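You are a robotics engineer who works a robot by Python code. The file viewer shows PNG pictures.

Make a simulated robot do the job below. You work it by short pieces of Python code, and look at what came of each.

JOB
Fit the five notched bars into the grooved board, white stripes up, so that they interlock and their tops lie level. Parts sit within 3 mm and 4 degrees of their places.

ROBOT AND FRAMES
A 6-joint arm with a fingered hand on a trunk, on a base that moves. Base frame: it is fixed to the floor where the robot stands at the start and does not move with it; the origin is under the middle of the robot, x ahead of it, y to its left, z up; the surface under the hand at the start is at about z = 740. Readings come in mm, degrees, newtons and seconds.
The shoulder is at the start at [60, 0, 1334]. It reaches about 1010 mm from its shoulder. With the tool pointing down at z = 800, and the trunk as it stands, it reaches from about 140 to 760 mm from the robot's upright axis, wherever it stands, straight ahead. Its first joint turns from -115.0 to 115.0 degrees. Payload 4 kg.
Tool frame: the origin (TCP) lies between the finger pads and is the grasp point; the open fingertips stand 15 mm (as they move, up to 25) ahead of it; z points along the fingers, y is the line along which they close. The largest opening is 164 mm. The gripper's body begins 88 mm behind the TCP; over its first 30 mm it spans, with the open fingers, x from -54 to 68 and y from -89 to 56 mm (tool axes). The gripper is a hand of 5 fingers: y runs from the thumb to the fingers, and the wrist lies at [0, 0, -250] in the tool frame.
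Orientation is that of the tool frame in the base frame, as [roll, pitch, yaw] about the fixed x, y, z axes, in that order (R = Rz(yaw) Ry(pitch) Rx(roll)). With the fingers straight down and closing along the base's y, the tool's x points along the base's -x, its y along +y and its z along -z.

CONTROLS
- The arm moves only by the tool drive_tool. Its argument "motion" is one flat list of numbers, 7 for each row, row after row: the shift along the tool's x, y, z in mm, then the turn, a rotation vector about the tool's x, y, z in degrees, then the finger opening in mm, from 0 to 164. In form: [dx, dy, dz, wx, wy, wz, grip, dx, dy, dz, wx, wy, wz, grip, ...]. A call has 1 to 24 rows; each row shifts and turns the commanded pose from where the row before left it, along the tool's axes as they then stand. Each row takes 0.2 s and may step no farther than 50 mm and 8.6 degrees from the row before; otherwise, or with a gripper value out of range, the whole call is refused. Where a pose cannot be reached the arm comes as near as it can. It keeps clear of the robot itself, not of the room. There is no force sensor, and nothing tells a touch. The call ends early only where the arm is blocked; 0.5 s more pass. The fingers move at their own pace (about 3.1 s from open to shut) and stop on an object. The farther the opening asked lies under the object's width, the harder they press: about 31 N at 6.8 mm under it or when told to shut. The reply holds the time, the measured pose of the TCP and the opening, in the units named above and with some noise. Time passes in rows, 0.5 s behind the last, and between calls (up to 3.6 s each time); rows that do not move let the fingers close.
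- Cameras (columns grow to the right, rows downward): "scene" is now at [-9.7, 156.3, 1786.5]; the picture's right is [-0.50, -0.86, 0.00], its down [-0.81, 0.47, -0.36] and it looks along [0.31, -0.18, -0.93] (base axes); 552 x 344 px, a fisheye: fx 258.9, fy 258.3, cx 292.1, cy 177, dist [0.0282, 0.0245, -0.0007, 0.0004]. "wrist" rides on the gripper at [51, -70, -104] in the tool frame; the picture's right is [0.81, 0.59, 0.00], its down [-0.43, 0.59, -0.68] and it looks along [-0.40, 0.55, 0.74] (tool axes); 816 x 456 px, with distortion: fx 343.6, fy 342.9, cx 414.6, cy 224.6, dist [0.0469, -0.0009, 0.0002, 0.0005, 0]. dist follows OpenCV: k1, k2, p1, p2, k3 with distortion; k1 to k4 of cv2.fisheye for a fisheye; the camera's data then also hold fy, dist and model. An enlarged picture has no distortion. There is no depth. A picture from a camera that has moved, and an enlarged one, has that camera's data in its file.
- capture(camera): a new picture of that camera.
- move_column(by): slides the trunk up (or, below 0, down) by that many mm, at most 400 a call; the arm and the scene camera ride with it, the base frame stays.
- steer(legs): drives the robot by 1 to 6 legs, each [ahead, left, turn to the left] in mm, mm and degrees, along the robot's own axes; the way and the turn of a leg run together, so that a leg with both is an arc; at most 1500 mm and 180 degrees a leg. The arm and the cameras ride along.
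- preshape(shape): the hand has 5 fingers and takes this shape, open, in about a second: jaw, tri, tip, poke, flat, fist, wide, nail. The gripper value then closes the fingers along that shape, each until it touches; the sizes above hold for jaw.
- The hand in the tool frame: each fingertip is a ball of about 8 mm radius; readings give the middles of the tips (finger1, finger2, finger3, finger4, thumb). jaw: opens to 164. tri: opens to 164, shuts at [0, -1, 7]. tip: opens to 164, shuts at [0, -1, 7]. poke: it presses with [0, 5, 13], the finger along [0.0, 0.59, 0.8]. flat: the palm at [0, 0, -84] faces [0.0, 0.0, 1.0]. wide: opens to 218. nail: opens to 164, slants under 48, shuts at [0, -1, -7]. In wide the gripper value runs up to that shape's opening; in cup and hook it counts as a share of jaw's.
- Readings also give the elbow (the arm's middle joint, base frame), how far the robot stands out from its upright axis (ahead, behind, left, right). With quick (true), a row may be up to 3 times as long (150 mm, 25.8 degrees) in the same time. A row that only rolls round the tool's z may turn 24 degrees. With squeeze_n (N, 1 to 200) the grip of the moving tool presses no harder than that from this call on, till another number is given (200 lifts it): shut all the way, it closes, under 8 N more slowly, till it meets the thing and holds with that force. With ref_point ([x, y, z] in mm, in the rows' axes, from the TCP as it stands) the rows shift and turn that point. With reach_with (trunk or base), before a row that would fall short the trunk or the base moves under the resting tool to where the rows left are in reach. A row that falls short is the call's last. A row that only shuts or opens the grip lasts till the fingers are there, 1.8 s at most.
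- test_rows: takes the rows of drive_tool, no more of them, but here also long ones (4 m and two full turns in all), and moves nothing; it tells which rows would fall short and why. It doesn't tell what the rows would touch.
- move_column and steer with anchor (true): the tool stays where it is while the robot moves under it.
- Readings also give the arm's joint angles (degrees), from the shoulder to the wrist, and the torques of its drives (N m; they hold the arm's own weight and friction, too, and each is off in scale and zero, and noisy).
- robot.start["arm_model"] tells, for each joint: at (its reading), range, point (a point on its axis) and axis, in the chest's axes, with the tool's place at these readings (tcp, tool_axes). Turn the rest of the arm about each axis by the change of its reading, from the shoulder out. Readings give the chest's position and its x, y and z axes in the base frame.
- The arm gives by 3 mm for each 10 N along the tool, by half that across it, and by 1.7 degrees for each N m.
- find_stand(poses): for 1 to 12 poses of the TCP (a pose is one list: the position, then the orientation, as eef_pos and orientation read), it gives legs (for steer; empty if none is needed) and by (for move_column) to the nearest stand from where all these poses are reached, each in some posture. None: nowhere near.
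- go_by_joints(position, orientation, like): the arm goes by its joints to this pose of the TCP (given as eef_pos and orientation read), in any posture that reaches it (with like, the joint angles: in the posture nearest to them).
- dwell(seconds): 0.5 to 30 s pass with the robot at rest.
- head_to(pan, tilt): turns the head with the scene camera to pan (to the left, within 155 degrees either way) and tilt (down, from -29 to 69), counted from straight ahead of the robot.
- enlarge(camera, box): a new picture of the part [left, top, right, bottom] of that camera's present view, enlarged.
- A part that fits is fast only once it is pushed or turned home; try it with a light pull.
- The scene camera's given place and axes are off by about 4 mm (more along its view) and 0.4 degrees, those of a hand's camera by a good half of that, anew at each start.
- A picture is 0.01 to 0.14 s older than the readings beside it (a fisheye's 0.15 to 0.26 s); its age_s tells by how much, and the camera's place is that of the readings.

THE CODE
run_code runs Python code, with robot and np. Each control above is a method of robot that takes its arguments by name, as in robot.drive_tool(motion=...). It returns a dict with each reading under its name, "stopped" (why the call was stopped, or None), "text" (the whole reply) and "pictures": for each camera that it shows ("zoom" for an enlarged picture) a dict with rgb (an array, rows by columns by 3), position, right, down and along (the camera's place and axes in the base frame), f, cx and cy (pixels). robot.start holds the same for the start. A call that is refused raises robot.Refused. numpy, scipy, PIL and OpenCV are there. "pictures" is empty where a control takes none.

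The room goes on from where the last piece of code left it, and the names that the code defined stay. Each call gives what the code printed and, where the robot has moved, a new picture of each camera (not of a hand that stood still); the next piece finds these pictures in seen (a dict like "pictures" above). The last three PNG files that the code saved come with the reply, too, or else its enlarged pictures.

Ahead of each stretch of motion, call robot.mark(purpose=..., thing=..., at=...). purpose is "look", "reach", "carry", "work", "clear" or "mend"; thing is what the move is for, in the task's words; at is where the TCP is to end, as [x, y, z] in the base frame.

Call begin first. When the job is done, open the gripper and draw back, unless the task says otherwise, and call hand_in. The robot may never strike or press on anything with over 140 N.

Request:
begin()

```text
The code runs in /workdir/runs/start0.
time_s: 0.0
eef_pos: [364.1, -330.0, 1025.1]
orientation: [-180.0, -0.1, 180.0]
gripper_width: 163.9
shape: jaw
fingertips: [[85.0, -28.3, 7.2], [53.1, 72.3, 7.0], [-52.7, 72.2, 6.3], [-84.8, -28.1, 7.8], [-0.3, -89.5, 6.9]]
joint angles: [47.4, 32.2, 0.0, 119.2, 0.0, 28.5, -137.4]
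joint torques: [-1.23, -19.49, -0.1, -5.13, 0.17, 0.0, -0.02]
elbow: [211.4, -162.6, 1609.6]
trunk travel left (down, up): [-862.0, 128.0]
robot x, y, heading: [1.5, -1.3, -0.1]
stands out: [461.0, 308.0, 308.0, 430.0]
chest position: [2.4, -0.9, 1334.1]
chest axes: [[1.0, 0.0, -0.0009], [0.0, 1.0, 0.0005], [0.0009, -0.0005, 1.0]]
head pan, tilt: [-30.1, 68.8]
at 0 s; pictures: scene, wrist
```

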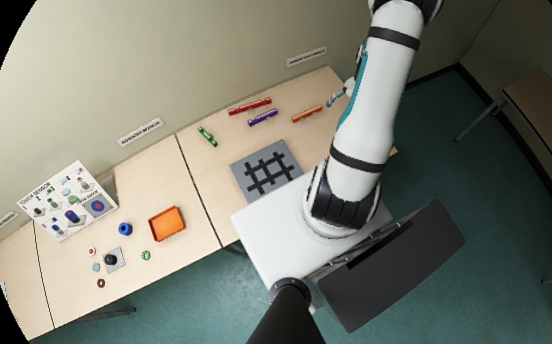

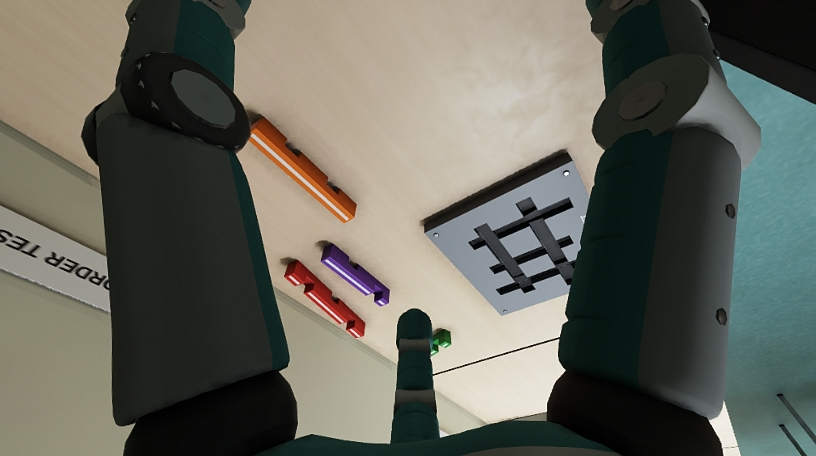

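```python
import json
s=robot.start
for k,v in s.items():
    if k not in('pictures','text'): print(k,v)
for c,p in s['pictures'].items():
    print(c,{k:(v if k!='rgb' else v.shape) for k,v in p.items()})
z1=robot.enlarge(camera='scene',box=[180,70,360,180])
z2=robot.enlarge(camera='scene',box=[220,130,320,210])
print({k:(v if k!='rgb' else v.shape) for k,v in z1['pictures']['zoom'].items()})
print(z1['text'])
```

```text
stopped None
time_s 0.0
eef_pos [364.1, -330.0, 1025.1]
orientation [-180.0, -0.1, 180.0]
gripper_width 163.9
shape jaw
fingertips [[85.0, -28.3, 7.2], [53.1, 72.3, 7.0], [-52.7, 72.2, 6.3], [-84.8, -28.1, 7.8], [-0.3, -89.5, 6.9]]
joint angles [47.4, 32.2, 0.0, 119.2, 0.0, 28.5, -137.4]
joint torques [-1.23, -19.49, -0.1, -5.13, 0.17, 0.0, -0.02]
elbow [211.4, -162.6, 1609.6]
trunk travel left (down, up) [-862.0, 128.0]
robot x, y, heading [1.5, -1.3, -0.1]
stands out [461.0, 308.0, 308.0, 430.0]
chest position [2.4, -0.9, 1334.1]
chest axes [[1.0, 0.0, -0.0009], [0.0, 1.0, 0.0005], [0.0009, -0.0005, 1.0]]
head pan, tilt [-30.1, 68.8]
arm_model {'at': [47.44, 32.24, 0.0, 119.24, -0.01, 28.52, -137.43], 'range': [[-112.0, 112.0], [-18.0, 155.0], [0.0, 0.0], [2.0, 147.0], [-164.0, 164.0], [-81.0, 81.0], [-172.0, 172.0]], 'point': [[58.9, 0.6, -99.6], [58.8, 0.7, 0.4], [96.9, -40.9, 90.0], [208.1, -162.0, 278.2], [273.2, -232.8, 183.2], [362.2, -329.6, -58.1], [362.2, -329.7, -128.1]], 'axis': [[0.0009, -0.0005, -1.0], [0.7365, 0.6764, 0.0003], [0.0, 0.0, 0.0], [0.7365, 0.6764, 0.0003], [0.3238, -0.3522, -0.8781], [0.7364, 0.6765, 0.0002], [0.0009, -0.0006, -1.0]], 'slides': [False, False, False, False, False, False, False], 'tcp': [362.4, -329.8, -308.1], 'tool_axes': [[-1.0, -0.0001, -0.0009], [-0.0001, 1.0, -0.0006], [0.0009, -0.0006, -1.0]]}
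scene {'position': array([  -9.7,  156.3, 1786.5]), 'right': array([-0.5021, -0.8648,  0.    ]), 'down': array([-0.8064,  0.4681, -0.3614]), 'along': array([ 0.3126, -0.1814, -0.9324]), 'f': 258.9, 'cx': 292.1, 'cy': 177.0, 'fy': 258.3, 'dist': array([ 0.0282,  0.0245, -0.0007,  0.0004]), 'model': 'fisheye', 'age_s': 0.197, 'rgb': (344, 552, 3)}
wrist {'position': array([ 313.1, -402.3, 1129.3]), 'right': array([-0.8084,  0.5887,  0.0019]), 'down': array([0.4346, 0.5944, 0.6766]), 'along': array([ 0.3972,  0.5477, -0.7363]), 'f': 343.6, 'cx': 414.6, 'cy': 224.6, 'fy': 342.9, 'dist': array([ 0.0469, -0.0009,  0.0002,  0.0005,  0.    ]), 'model': 'radial', 'age_s': 0.03, 'rgb': (456, 816, 3)}
{'position': array([  -9.7,  156.3, 1786.5]), 'right': array([-0.5021, -0.8648,  0.    ]), 'down': array([-0.8064,  0.4681, -0.3614]), 'along': array([ 0.3126, -0.1814, -0.9324]), 'f': 718.6, 'cx': 348.6, 'cy': 438.3, 'age_s': 0.197, 'rgb': (552, 552, 3)}
2.78 times; it has an f, cx and cy of its own
at 0 s; pictures: 002_zoom.png, 003_zoom.png
```

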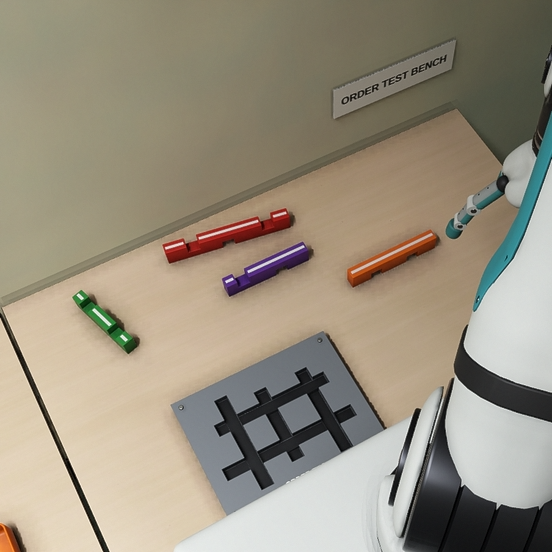

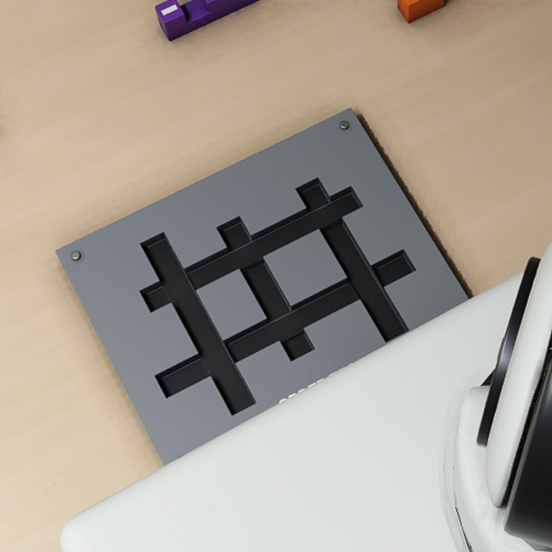

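```python
from PIL import Image
import cv2
def save(p,name): Image.fromarray(p['rgb']).save(name)
a=robot.enlarge(camera='scene',box=[215,80,295,140])['pictures']['zoom']
b=robot.enlarge(camera='scene',box=[280,85,340,135])['pictures']['zoom']
c=robot.enlarge(camera='scene',box=[180,110,235,160])['pictures']['zoom']
sc_a,sc_b,sc_c=a,b,c
sc_all=z1['pictures']['zoom']; sc_board=z2['pictures']['zoom']
```

```text
at 0 s; pictures: 004_zoom.png, 005_zoom.png, 006_zoom.png
```

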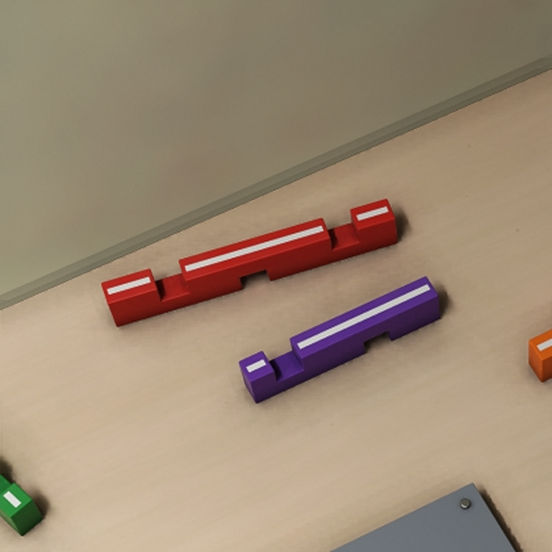

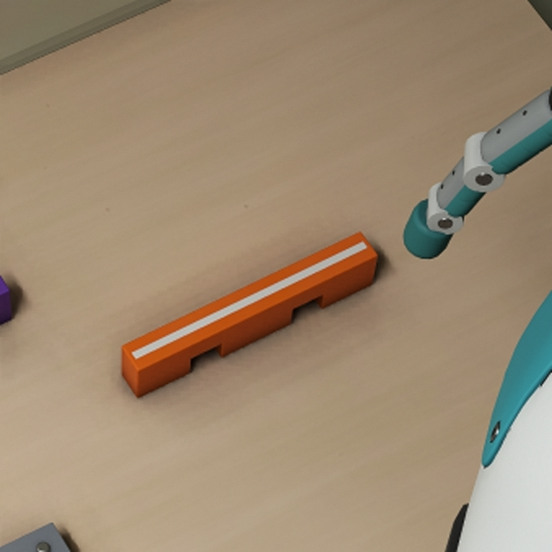

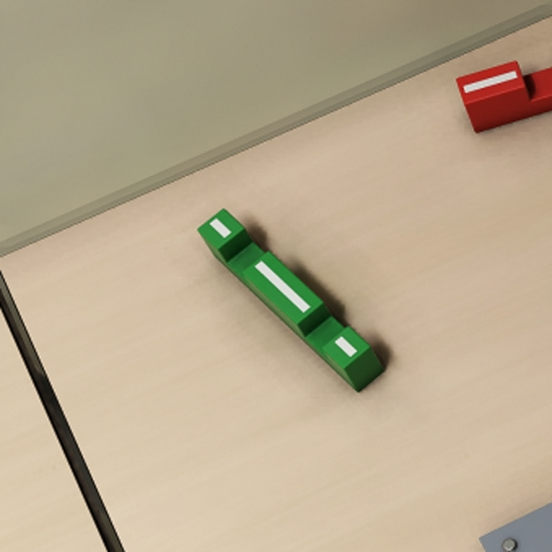

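```python
w_a=robot.enlarge(camera='wrist',box=[270,225,410,350])['pictures']['zoom']
w_b=robot.enlarge(camera='wrist',box=[235,100,375,235])['pictures']['zoom']
w_c=robot.enlarge(camera='wrist',box=[410,135,610,330])['pictures']['zoom']
```

```text
at 0 s; pictures: 007_zoom.png, 008_zoom.png, 009_zoom.png
```

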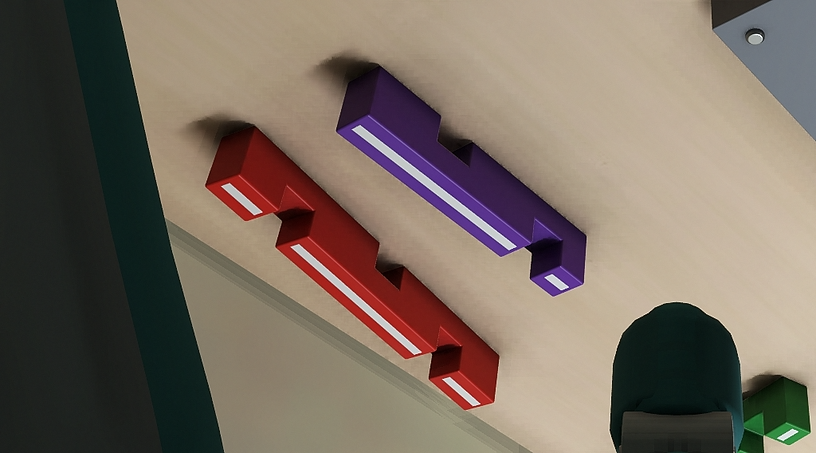

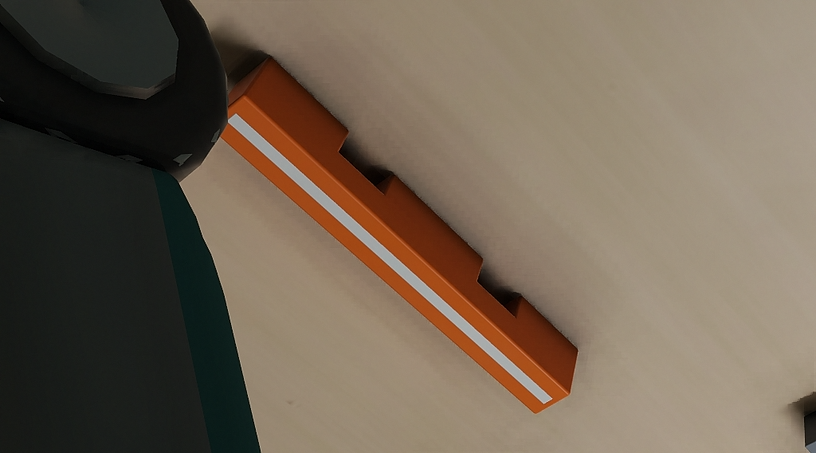

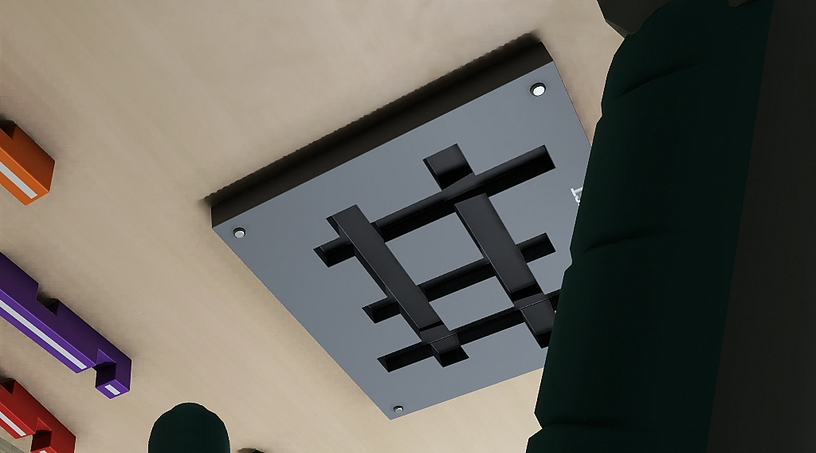

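```python
from scipy.spatial.transform import Rotation as Rot
def proj(p,P):
    P=np.asarray(P,float); d=P-np.array(p['position'])
    x=d@np.array(p['right']); y=d@np.array(p['down']); z=d@np.array(p['along'])
    f=p['f']; fy=p.get('fy',f); m=p.get('model')
    if m=='fisheye':
        r=np.hypot(x,y); th=np.arctan2(r,z); k=p['dist']
        td=th*(1+k[0]*th**2+k[1]*th**4+k[2]*th**6+k[3]*th**8)
        u=td*x/np.maximum(r,1e-9); v=td*y/np.maximum(r,1e-9)
    else:
        z=np.where(z>1e-3,z,1e-3)
        u=x/z; v=y/z
        if m=='radial':
            k1,k2,p1,p2,k3=p['dist']; r2=u*u+v*v; g=1+k1*r2+k2*r2**2+k3*r2**3
            u,v=u*g+2*p1*u*v+p2*(r2+2*u*u), v*g+p1*(r2+2*v*v)+2*p2*u*v
    return np.stack([f*u+p['cx'],fy*v+p['cy']],-1)
def ray(p,uv):
    uv=np.asarray(uv,float).reshape(-1,2)
    f=p['f']; fy=p.get('fy',f); m=p.get('model')
    K=np.array([[f,0,p['cx']],[0,fy,p['cy']],[0,0,1]])
    if m=='fisheye': n=cv2.fisheye.undistortPoints(uv[:,None,:],K,np.array(p['dist']))[:,0]
    elif m=='radial': n=cv2.undistortPoints(uv[:,None,:],K,np.array(p['dist']))[:,0]
    else: n=np.stack([(uv[:,0]-p['cx'])/f,(uv[:,1]-p['cy'])/fy],1)
    d=n[:,:1]*np.array(p['right'])+n[:,1:]*np.array(p['down'])+np.array(p['along'])
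    return d/np.linalg.norm(d,axis=1,keepdims=True)
def onz(p,uv,z):
    d=ray(p,uv); o=np.array(p['position']); t=(z-o[2])/d[:,2]
    return o+d*t[:,None]
def tri(obs):
    A=np.zeros((3,3)); b=np.zeros(3); L=[]
    for p,uv in obs:
        d=ray(p,uv)[0]; o=np.array(p['position']); M=np.eye(3)-np.outer(d,d); A+=M; b+=M@o; L.append((M,o))
    X=np.linalg.solve(A,b)
    return X,[round(float(np.linalg.norm(M@(X-o))),1) for M,o in L]
def ortho(p,z,xr,yr,res=1.0,grid=50):
    # image: up=+x, left=+y
    xs=np.arange(xr[1],xr[0],-res); ys=np.arange(yr[1],yr[0],-res)
    X,Y=np.meshgrid(xs,ys,indexing='ij')
    uv=proj(p,np.stack([X,Y,np.full_like(X,z)],-1)).astype(np.float32)
    im=cv2.remap(p['rgb'],uv[...,0],uv[...,1],cv2.INTER_CUBIC)
    if grid:
        for x in np.arange(np.ceil(xr[0]/grid)*grid,xr[1],grid):
            r=int(round((xr[1]-x)/res)); cv2.line(im,(0,r),(8,r),(255,255,0),1); cv2.putText(im,str(int(x)),(10,r+4),0,0.35,(255,255,0),1)
        for y in np.arange(np.ceil(yr[0]/grid)*grid,yr[1],grid):
            c=int(round((yr[1]-y)/res)); cv2.line(im,(c,0),(c,8),(255,255,0),1); cv2.putText(im,str(int(y)),(c-12,20),0,0.35,(255,255,0),1)
    return im
S0=s['pictures']['scene']; W0=s['pictures']['wrist']
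Image.fromarray(ortho(S0,740,(100,900),(-700,600),1.25,100)).save('o1.png')
Image.fromarray(ortho(W0,740,(100,900),(-700,600),1.25,100)).save('o2.png')
print(tri([(sc_board,(344,125)),(w_c,(239,232))]),tri([(sc_board,(76,255)),(w_c,(398,408))]))
print(tri([(sc_board,(351,108)),(w_c,(212,227))]),tri([(sc_board,(56,250)),(w_c,(391,419))]))
print(tri([(sc_a,(429,277)),(w_a,(336,131))]), tri([(sc_a,(388,199)),(w_a,(205,185))]))
```

```text
(array([503.45992877, -88.78537328, 757.73357284]), [3.0, 3.0]) (array([509.06532392, 156.20820636, 758.06763937]), [2.3, 2.3])
(array([ 515.45336828, -102.06209369,  756.58910088]), [2.8, 2.8]) (array([521.35538035, 168.31701453, 757.59127764]), [2.4, 2.4])
(array([ 678.85551214, -155.96346   ,  765.61362999]), [1.9, 1.9]) (array([ 757.83603628, -163.85063919,  763.12752432]), [1.9, 1.9])
at 0 s; pictures: o1.png, o2.png
```

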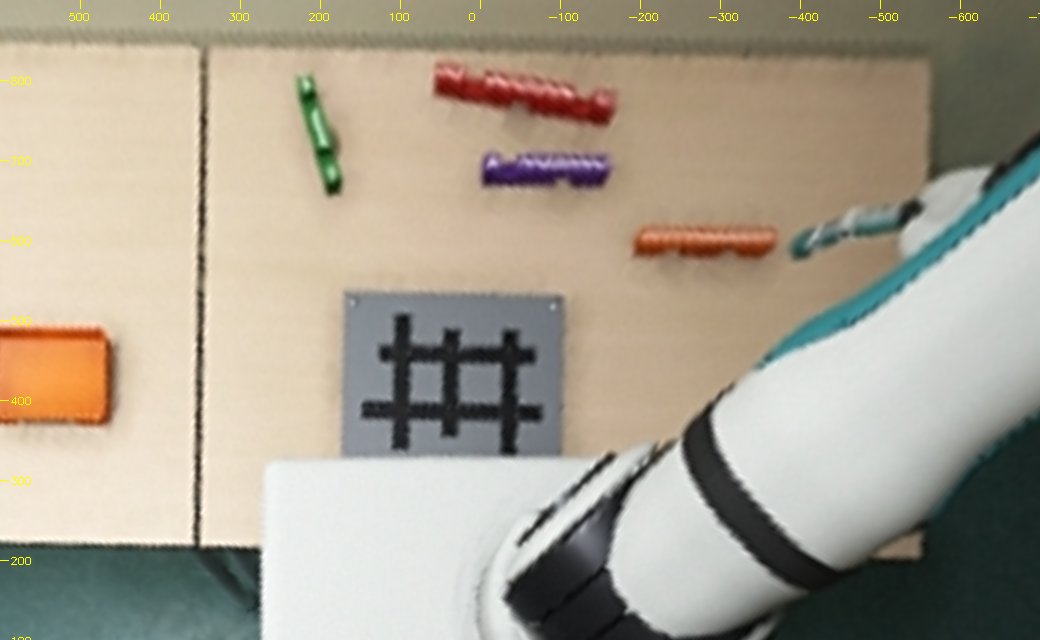

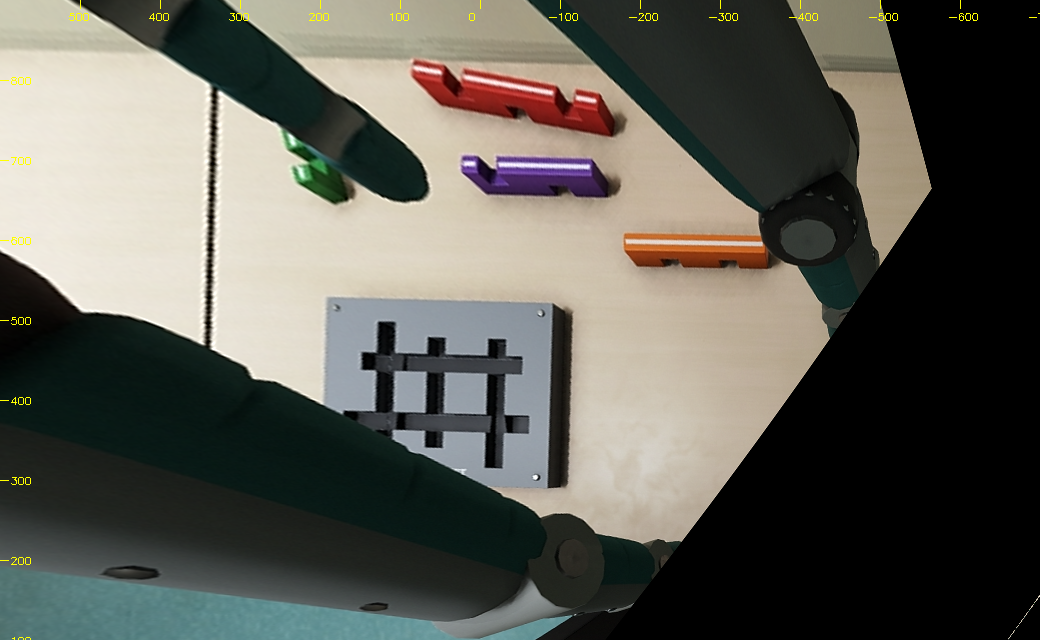

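```python
def Z(cam,box): return robot.enlarge(camera=cam,box=[int(round(b)) for b in box])['pictures']['zoom']
w_d=Z('wrist',[455,190,591,266]); w_e=Z('wrist',[465,235,601,311])
sc_d=Z('scene',[240,143,298,201])
for p in (w_d,w_e,sc_d): print(p['f'],p['rgb'].shape)
```

```text
2044.1 (453, 816, 3)
2046.2 (453, 816, 3)
2059.2 (552, 552, 3)
at 0 s; pictures: 010_zoom.png, 011_zoom.png, 012_zoom.png
```

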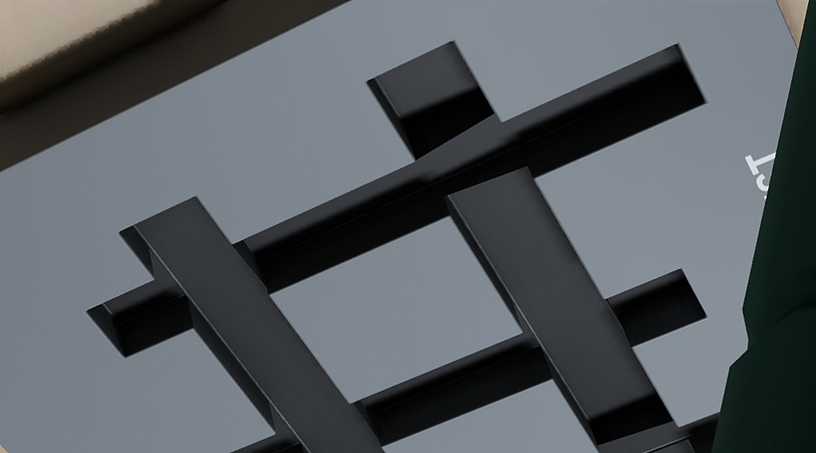

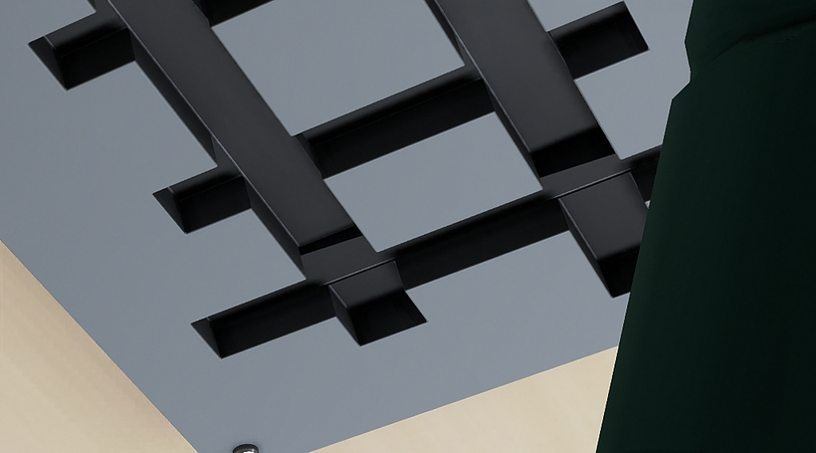

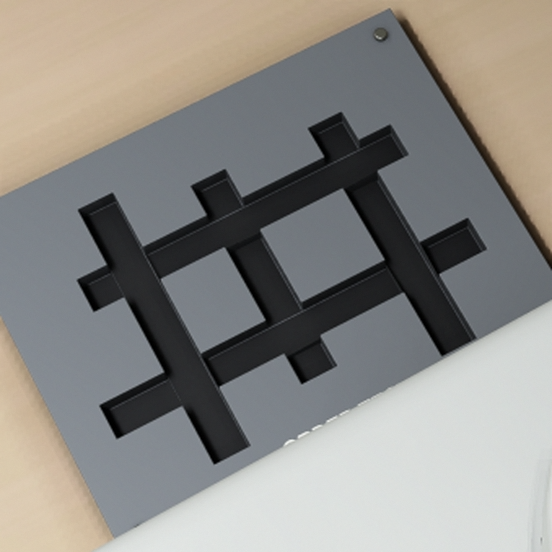

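```python
def bright(p,g=0.5,sc=1.5):
    im=(255*(p['rgb']/255.)**g).astype(np.uint8)
    im=np.clip(im.astype(float)*1.4,0,255).astype(np.uint8)
    return cv2.resize(im,None,fx=sc,fy=sc,interpolation=cv2.INTER_CUBIC)
Image.fromarray(bright(w_d,0.6)).save('b1.png');Image.fromarray(bright(w_e,0.6)).save('b2.png');Image.fromarray(bright(sc_d,0.6,2)).save('b3.png')
```

```text
at 0 s; pictures: b1.png, b2.png, b3.png
```

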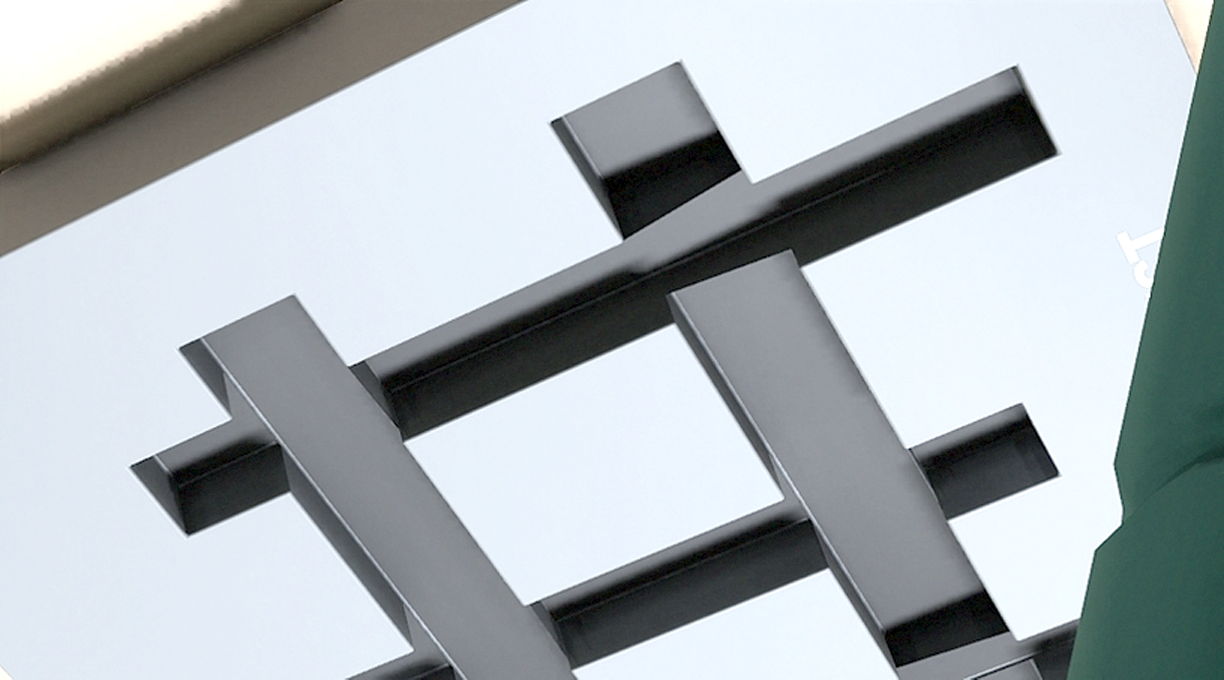

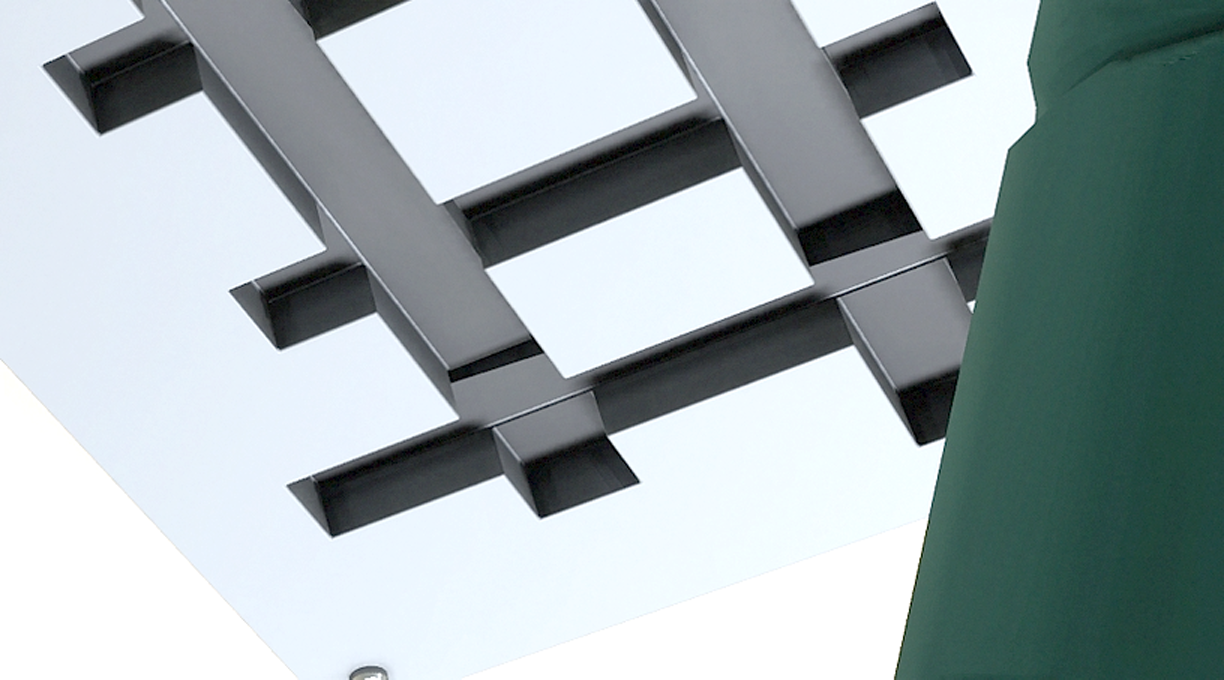

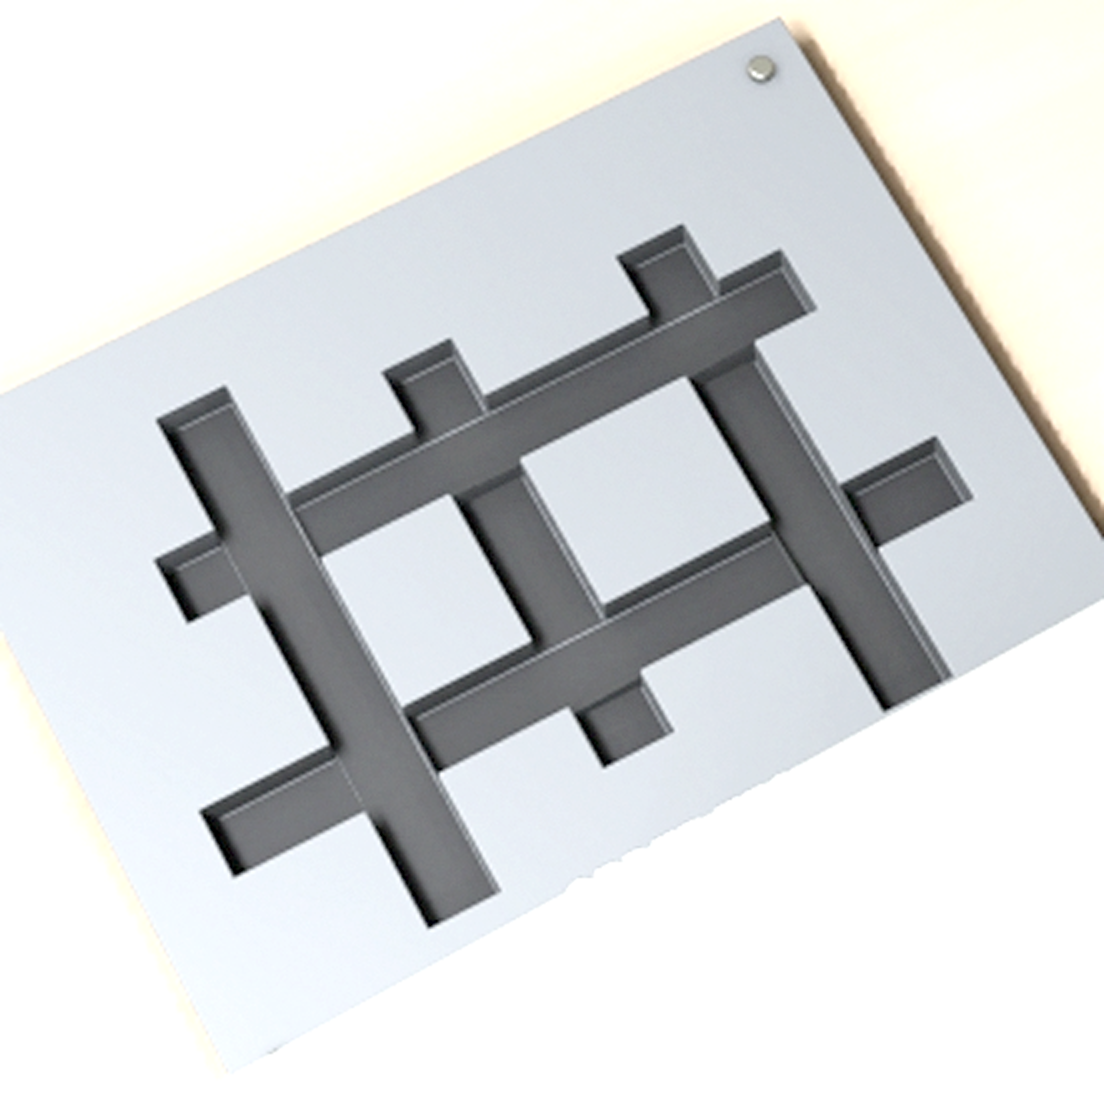

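```python
np.set_printoptions(precision=1,suppress=True,linewidth=160)
def up(pts,k): return (np.array(pts,float)+0.5)/k-0.5
print('scene');
for n,pts in dict(V1=[(157,419),(227,386),(499,889),(430,927)],V2=[(384,372),(452,340),(673,731),(604,768)],V3=[(616,257),(683,225)],H1=[(155,559),(781,250),(817,309),(189,622)],H2=[(200,811),(936,437),(973,498),(235,877)]).items():
    print(n,onz(sc_d,up(pts,2),757)[:,:2].tolist().__repr__() if 0 else onz(sc_d,up(pts,2),757)[:,:2].ravel())
print('wrist')
for n,p,pts in [('H1-',w_d,[(179,349),(295,294)]),('V3+',w_d,[(130,467),(187,535)]),('V3-',w_d,[(1018,65),(1060,154)]),('H2-',w_d,[(551,122),(680,62)]),('V2-',w_d,[(1022,403),(1060,476)]),('V2+',w_e,[(229,290),(279,350)]),('V1+',w_e,[(287,486),(332,537)]),('H1+',w_e,[(541,518),(640,482)]),('H2+',w_e,[(920,445)])]:
    print(n,onz(p,up(pts,1.5),757)[:,:2].ravel())
# heights by vertical edges
def vert(p,top,bot,zb=740):
    B=onz(p,[bot],zb)[0]; d=ray(p,[top])[0]; o=np.array(p['position'])
    t=np.dot(B[:2]-o[:2],d[:2])/np.dot(d[:2],d[:2]); return B,(o+t*d)[2]-zb
print('board thick',vert(w_c,(212,227),(211,205)),vert(w_c,(553,61),(540,39)))
print('groove depth',vert(w_e,up((332,537),1.5),up((318,487),1.5),747))
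print('purple h',vert(w_a,(367,113),(379,64)),vert(w_a,(584,284),(586,234)))
print('orange h',vert(w_b,(570,393),(577,348)))
for n,p,pts in [('red',w_a,[(205,185),(242,171),(494,402),(466,410)]),('purple',w_a,[(336,131),(367,113),(584,284),(553,297)]),('orange',w_b,[(248,94),(570,393),(537,414)]),
 ('red s',sc_a,[(102,283),(388,199),(393,215),(107,299)]),('pur s',sc_a,[(239,361),(429,277),(437,291),(246,376)]),('or s',sc_b,[(122,346),(361,232),(376,251),(135,370)]),('gr s',sc_c,[(198,231),(224,208),(372,343),(344,366)])]:
    print(n,onz(p,pts,765)[:,:2].ravel())
```

```text
scene
V1 [495.7 106.7 494.9  85.7 329.7  89.  329.5 109.5]
V2 [477.1  46.5 476.3  25.8 345.3  28.4 345.4  49.2]
V3 [475.9 -25.5 475.2 -46.4]
H1 [458.8 125.5 454.8 -66.2 434.  -65.9 437.8 125.7]
H2 [388.3 147.1 384.  -74.9 363.3 -74.5 367.3 147.3]
wrist
H1- [448.6 -66.5 427.1 -66.1]
V3+ [469.4 -46.8 469.9 -26. ]
V3- [314.6 -42.9 315.4 -21.5]
H2- [377.5 -74.9 356.4 -74.1]
V2- [339.2  29.1 340.   50.5]
V2+ [471.2  25.2 471.8  46.5]
V1+ [490.1  85.6 490.6 106.4]
H1+ [453.6 125.5 432.7 126. ]
H2+ [383.6 147.3]
board thick (array([ 510.1, -106.6,  740. ]), np.float64(20.91164936510654)) (array([ 291.3, -101. ,  740. ]), np.float64(22.244299048514677))
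groove depth (array([489.9, 102.8, 747. ]), np.float64(12.48892075772551))
purple h (array([ 653.4, -159. ,  740. ]), np.float64(29.26235848168949)) (array([657.2,  -8. , 740. ]), np.float64(30.24248770522331))
orange h (array([ 567.5, -195.8,  740. ]), np.float64(29.27510908228885))
red [ 752.7 -165.2  731.3 -161.9  774.4   57.   793.1   54.2]
purple [ 676.8 -155.8  657.4 -156.1  661.7   -1.9  681.5   -2.4]
orange [ 565.8 -357.3  570.1 -192.8  589.6 -192.3]
red s [ 797.7   53.7  758.7 -164.3  743.9 -160.6  783.1   56.5]
pur s [ 686.7   -3.4  681.5 -157.   667.8 -156.1  672.8   -2.1]
or s [ 596.8 -193.1  594.6 -357.5  578.6 -357.9  578.7 -191.4]
gr s [776.8 227.  783.7 208.1 659.3 170.2 653.7 189.8]
at 0 s; pictures: none, as the robot has not moved
```

```python
np.set_printoptions(precision=2,suppress=True,linewidth=160)
for i in range(4):
    r=robot.capture(camera='wrist'); p=r['pictures']['wrist']
    print(list(r.keys()) if i==0 else '', p['position'],p['along']*100,p['right']*100)
print(r['text'])
print(robot.find_stand(poses=[[765,-90,770,180,0,80],[718,199,770,180,0,-163],[370,0,780,180,0,90]])['text'])
```

```text
['stopped', 'text', 'taken', 'pictures'] [ 313.1 -402.3 1129.3] [ 39.72  54.77 -73.63] [-80.84  58.87   0.19]
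 [ 313.1 -402.3 1129.3] [ 39.72  54.77 -73.63] [-80.84  58.87   0.19]
 [ 313.1 -402.3 1129.3] [ 39.72  54.77 -73.63] [-80.84  58.87   0.19]
 [ 313.1 -402.3 1129.3] [ 39.72  54.77 -73.63] [-80.84  58.87   0.19]
taken
legs: [[150.0, -150.0, 0.0]]
by: -100.0
at 0 s; pictures: scene, wrist
```

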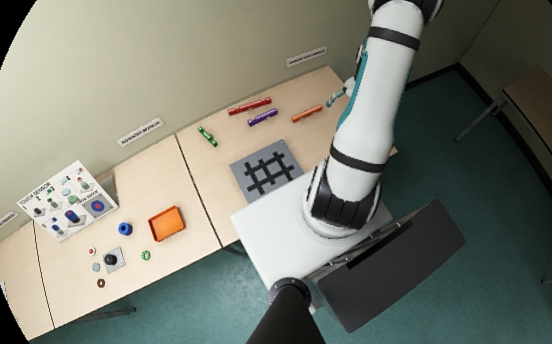

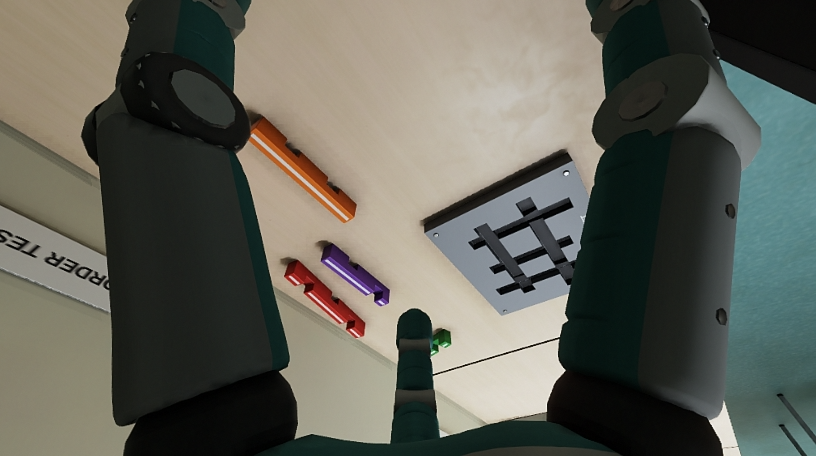

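```python
w_s=Z('wrist',[0,195,160,325]); sc_s=Z('scene',[280,35,340,85]); w_t=Z('wrist',[230,270,410,400])
```

```text
at 0 s; pictures: 019_zoom.png, 020_zoom.png, 021_zoom.png
```

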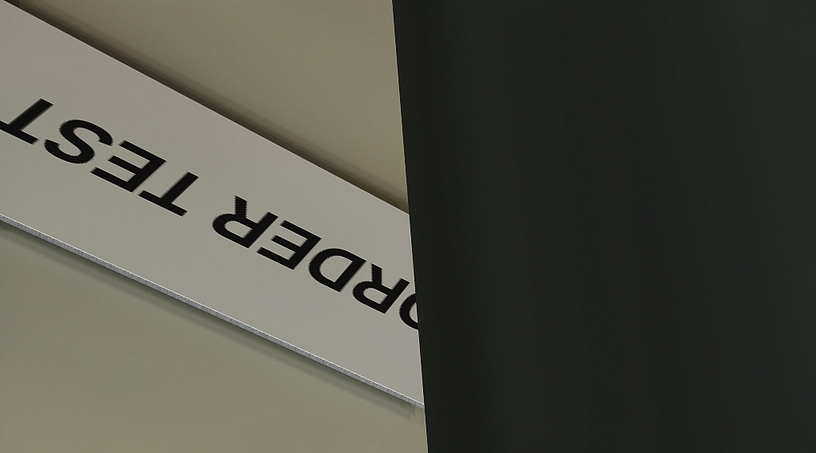

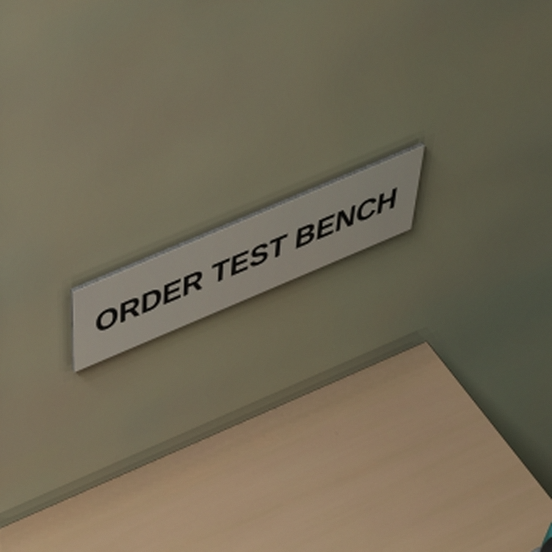

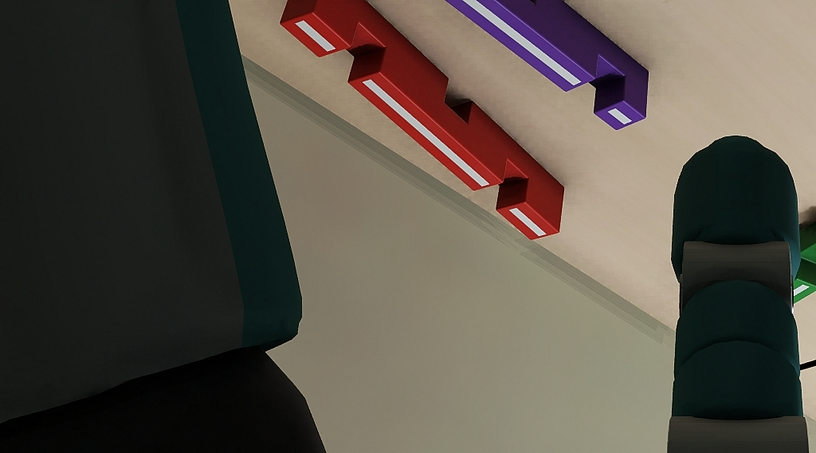

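```python
print(tri([(w_s,(193,176)),(sc_s,(221,283))]))  # foot of first T
print(tri([(w_s,(47,102)),(sc_s,(279,259))]))  # foot of last T
print(tri([(w_s,(186,214)),(sc_s,(212,266))]))
print(onz(w_t,[(245,56),(668,327)],738),onz(sc_s,[(0,528),(427,342)],738))
```

```text
(array([ 847.66, -415.29,  834.31]), [0.4, 0.4])
(array([ 847.29, -456.92,  833.46]), [0.5, 0.5])
(array([ 850.12, -409.37,  846.64]), [0.5, 0.5])
[[ 822.15 -140.13  738.  ]
 [ 832.88  231.6   738.  ]] [[ 828.02 -244.    738.  ]
 [ 820.91 -564.2   738.  ]]
at 0 s; pictures: none, as the robot has not moved
```

```python
def Rt(psi): # tool down, psi=0: tool x = -X, y=+Y
    return Rot.from_euler('z',psi,degrees=True).as_matrix()@np.diag([-1.,1,-1])
def Rof(r): return Rot.from_euler('xyz',r['orientation'],degrees=True).as_matrix()
CMD={'p':np.array([364.,-330.,1025.]),'R':Rt(0),'g':164.}
LOG=[]
def show(r):
    R=Rof(r); e=Rot.from_matrix(R@CMD['R'].T).as_rotvec(degrees=True)
    print('t',r['time_s'],'stop',r['stopped'],'pos',r['eef_pos'],'ori',r['orientation'],'w',r['gripper_width'])
    print('  meas-cmd',np.array(r['eef_pos'])-CMD['p'],'rot',e,'q',r['joint angles'],'tau',r['joint torques'])
def rows_from(poses,p0=None,R0=None):
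    p=CMD['p'].copy() if p0 is None else p0; R=CMD['R'].copy() if R0 is None else R0; rows=[]
    for (P,Q,g) in poses:
        d=R.T@(np.array(P)-p); w=Rot.from_matrix(R.T@Q).as_rotvec(degrees=True)
        rows.append([*d,*w,g]); p=np.array(P,float); R=Q
    return np.array(rows)
def run(poses,**kw):
    rows=rows_from(poses)
    r=robot.drive_tool(motion=[round(float(x),4) for x in rows.ravel()],**kw)
    CMD['p']=np.array(poses[-1][0],float); CMD['R']=poses[-1][1]; CMD['g']=poses[-1][2]
    LOG.append((dict(CMD),r)); show(r); return r
def test(poses):
    rows=rows_from(poses); return robot.test_rows(motion=[round(float(x),4) for x in rows.ravel()])['text']
def path(ctrl,R1,g1=None,n=None,vmax=42,wmax=8.0,rs=(0,1),gs=(0,1)):
    """Bezier from the commanded pose through control points; eased; turn over the share rs"""
    P=np.array([CMD['p']]+[np.array(c,float) for c in ctrl]); R0=CMD['R']; g0=CMD['g']; g1=g0 if g1 is None else g1
    from scipy.special import comb
    k=len(P)-1; u=np.linspace(0,1,400)
    B=sum(comb(k,i)*(u**i*(1-u)**(k-i))[:,None]*P[i] for i in range(k+1))
    L=np.r_[0,np.cumsum(np.linalg.norm(np.diff(B,axis=0),axis=1))]; rv=Rot.from_matrix(R0.T@R1).as_rotvec()
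    for N in ([n] if n else range(1,25)):
        t=np.arange(1,N+1)/N; e=0.5*t+0.5*(3*t**2-2*t**3); out=[]
        for x in e:
            pos=np.array([np.interp(x*L[-1],L+np.arange(400)*1e-9,B[:,j]) for j in range(3)]) if L[-1]>1e-6 else P[-1]
            a=np.clip((x-rs[0])/(rs[1]-rs[0]),0,1); b=np.clip((x-gs[0])/(gs[1]-gs[0]),0,1)
            out.append((pos,R0@Rot.from_rotvec(rv*a).as_matrix(),g0+(g1-g0)*b))
        out[-1]=(P[-1],R1,g1)
        rows=rows_from(out)
        if n or (np.linalg.norm(rows[:,:3],axis=1).max()<=vmax and np.linalg.norm(rows[:,3:6],axis=1).max()<=wmax): return out
    raise ValueError('too long')
robot.mark(purpose='reach',thing='green notched bar',at=[715,199,768])
r=robot.move_column(by=-170,anchor=True); show(r); print(r['chest position'],r['stands out'])
r=robot.preshape(shape='tri'); show(r); print(r['fingertips'])
ps=path([(440,-90,930)],Rt(5),g1=60,gs=(0,0.2),vmax=36)
print(len(ps),test(ps))
```

```text
t 3.1 stop None pos [363.3, -329.9, 1025.3] ori [-180.0, -0.1, 180.0] w 163.9
  meas-cmd [-0.7  0.1  0.3] rot [-0.   0.1 -0. ] q [47.4, 11.9, 0.0, 117.4, 0.0, 50.6, -137.4] tau [-1.08, -14.88, -0.22, -7.89, 0.11, -0.06, -0.06]
[1.3, -1.1, 1165.5] [460.0, 308.0, 308.0, 429.0]
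t 4.0 stop None pos [363.2, -331.3, 1025.9] ori [-180.0, -0.1, 180.0] w 163.9
  meas-cmd [-0.8 -1.3  0.9] rot [-0.   0.1 -0. ] q [47.4, 12.0, 0.0, 117.5, 0.0, 50.6, -137.4] tau [-1.42, -15.0, 0.25, -7.4, 0.14, -0.02, 0.04]
[[109.7, -36.0, -7.9], [53.1, 72.3, 7.0], [-52.7, 72.2, 6.3], [-109.9, -36.2, -8.1], [-0.3, -89.5, 6.9]]
10 every row is in reach
fingertips at the last pose, as now bent (base frame): [[333.0, -136.0, 938.0], [380.0, -22.0, 923.0], [486.0, -13.0, 923.0], [552.0, -117.0, 938.0], [447.0, -180.0, 923.0]]
at 4 s; pictures: scene, wrist
```

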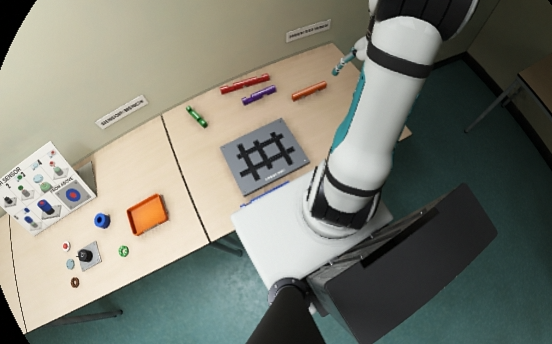

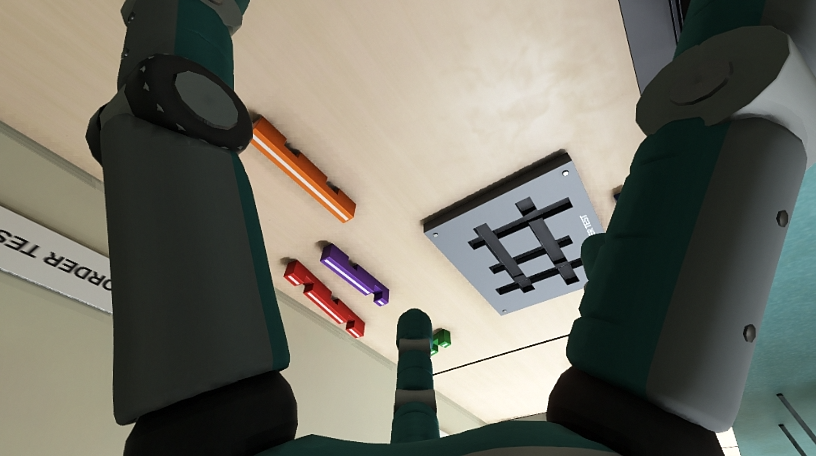

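```python
S1=seen['scene']; W1=seen['wrist']
s1_bars=Z('scene',[215,60,285,125]); s1_or=Z('scene',[280,65,338,123]); s1_gr=Z('scene',[170,90,228,148])
w1_b=Z('wrist',[410,135,640,330])
s1_board=Z('scene',[215,112,315,212]); s1_blue=Z('scene',[235,165,295,225])
```

```text
at 4 s; pictures: 029_zoom.png, 030_zoom.png, 031_zoom.png
```

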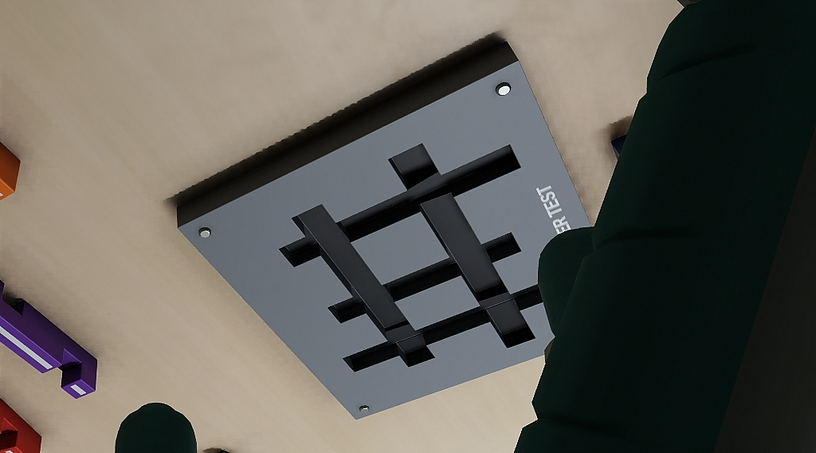

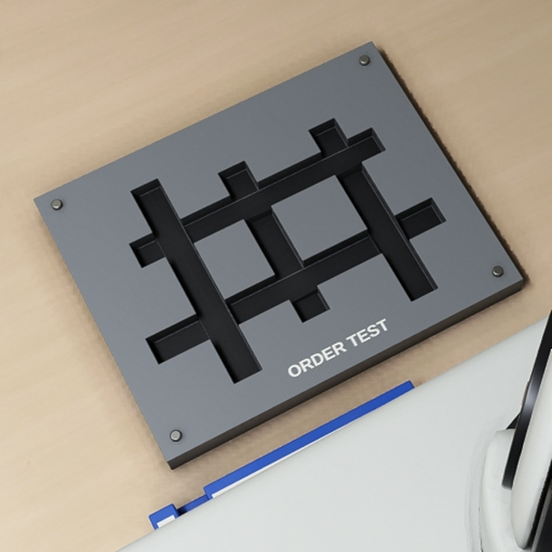

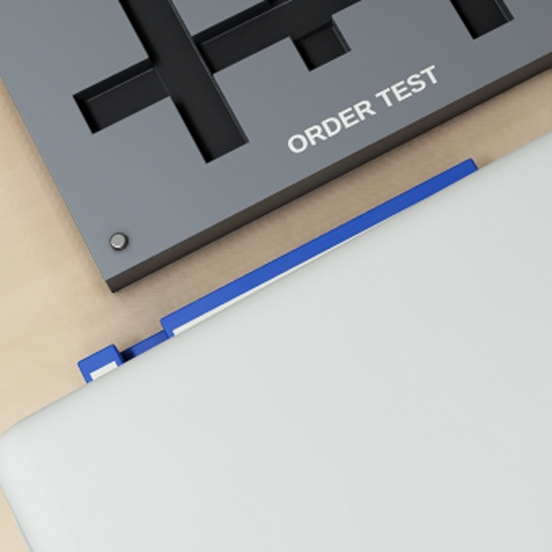

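```python
ps=path([(455,-150,960)],Rt(17),g1=164)
r=run(ps); rA=r
WA=r['pictures']['wrist']
c=proj(WA,[[405,35,758]]); print(c)
```

```text
t 6.5 stop None pos [454.3, -150.5, 961.7] ori [179.9, -0.1, -162.8] w 163.9
  meas-cmd [-0.7 -0.5  1.7] rot [0.07 0.12 0.2 ] q [21.0, 15.3, 0.0, 124.5, 0.1, 40.3, -128.2] tau [-1.1, -15.48, 0.18, -6.18, 0.15, 0.12, -0.01]
Traceback (most recent call last):
  File "code13", line 4, in <module>
    WA=r['pictures']['wrist']
       ~~~~~~~~~~~~~^^^^^^^^^
KeyError: 'wrist'
at 7 s; pictures: scene, wrist
```

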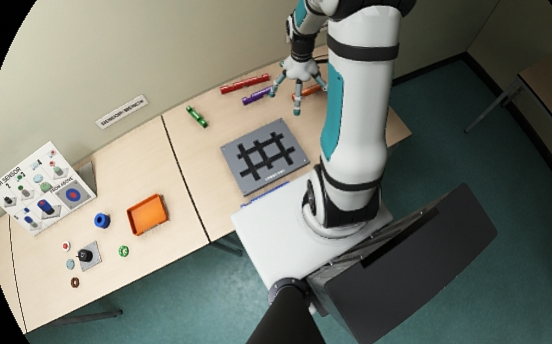

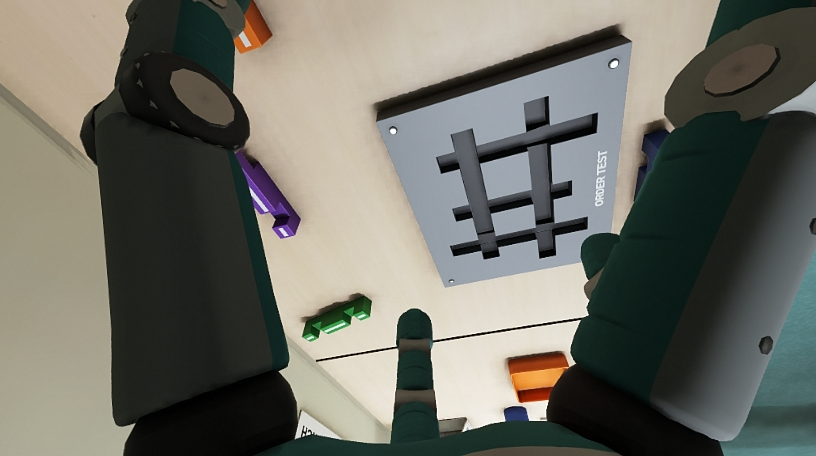

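```python
WA=seen['wrist']; print(WA['position'],r['fingertips'])
wa_all=Z('wrist',[360,20,650,300]); wa_b=Z('wrist',[425,90,615,265]); wa_g=Z('wrist',[270,280,406,356])
print(wa_all['f'],wa_b['f'],wa_g['f'])
```

```text
[ 426.1 -232.7 1065. ] [[112.4, -37.0, -11.4], [53.1, 72.3, 7.0], [-52.7, 72.2, 6.3], [-112.0, -36.7, -10.8], [-0.3, -89.5, 6.9]]
561.6 891.7 2052.8
at 7 s; pictures: 034_zoom.png, 035_zoom.png, 036_zoom.png
```

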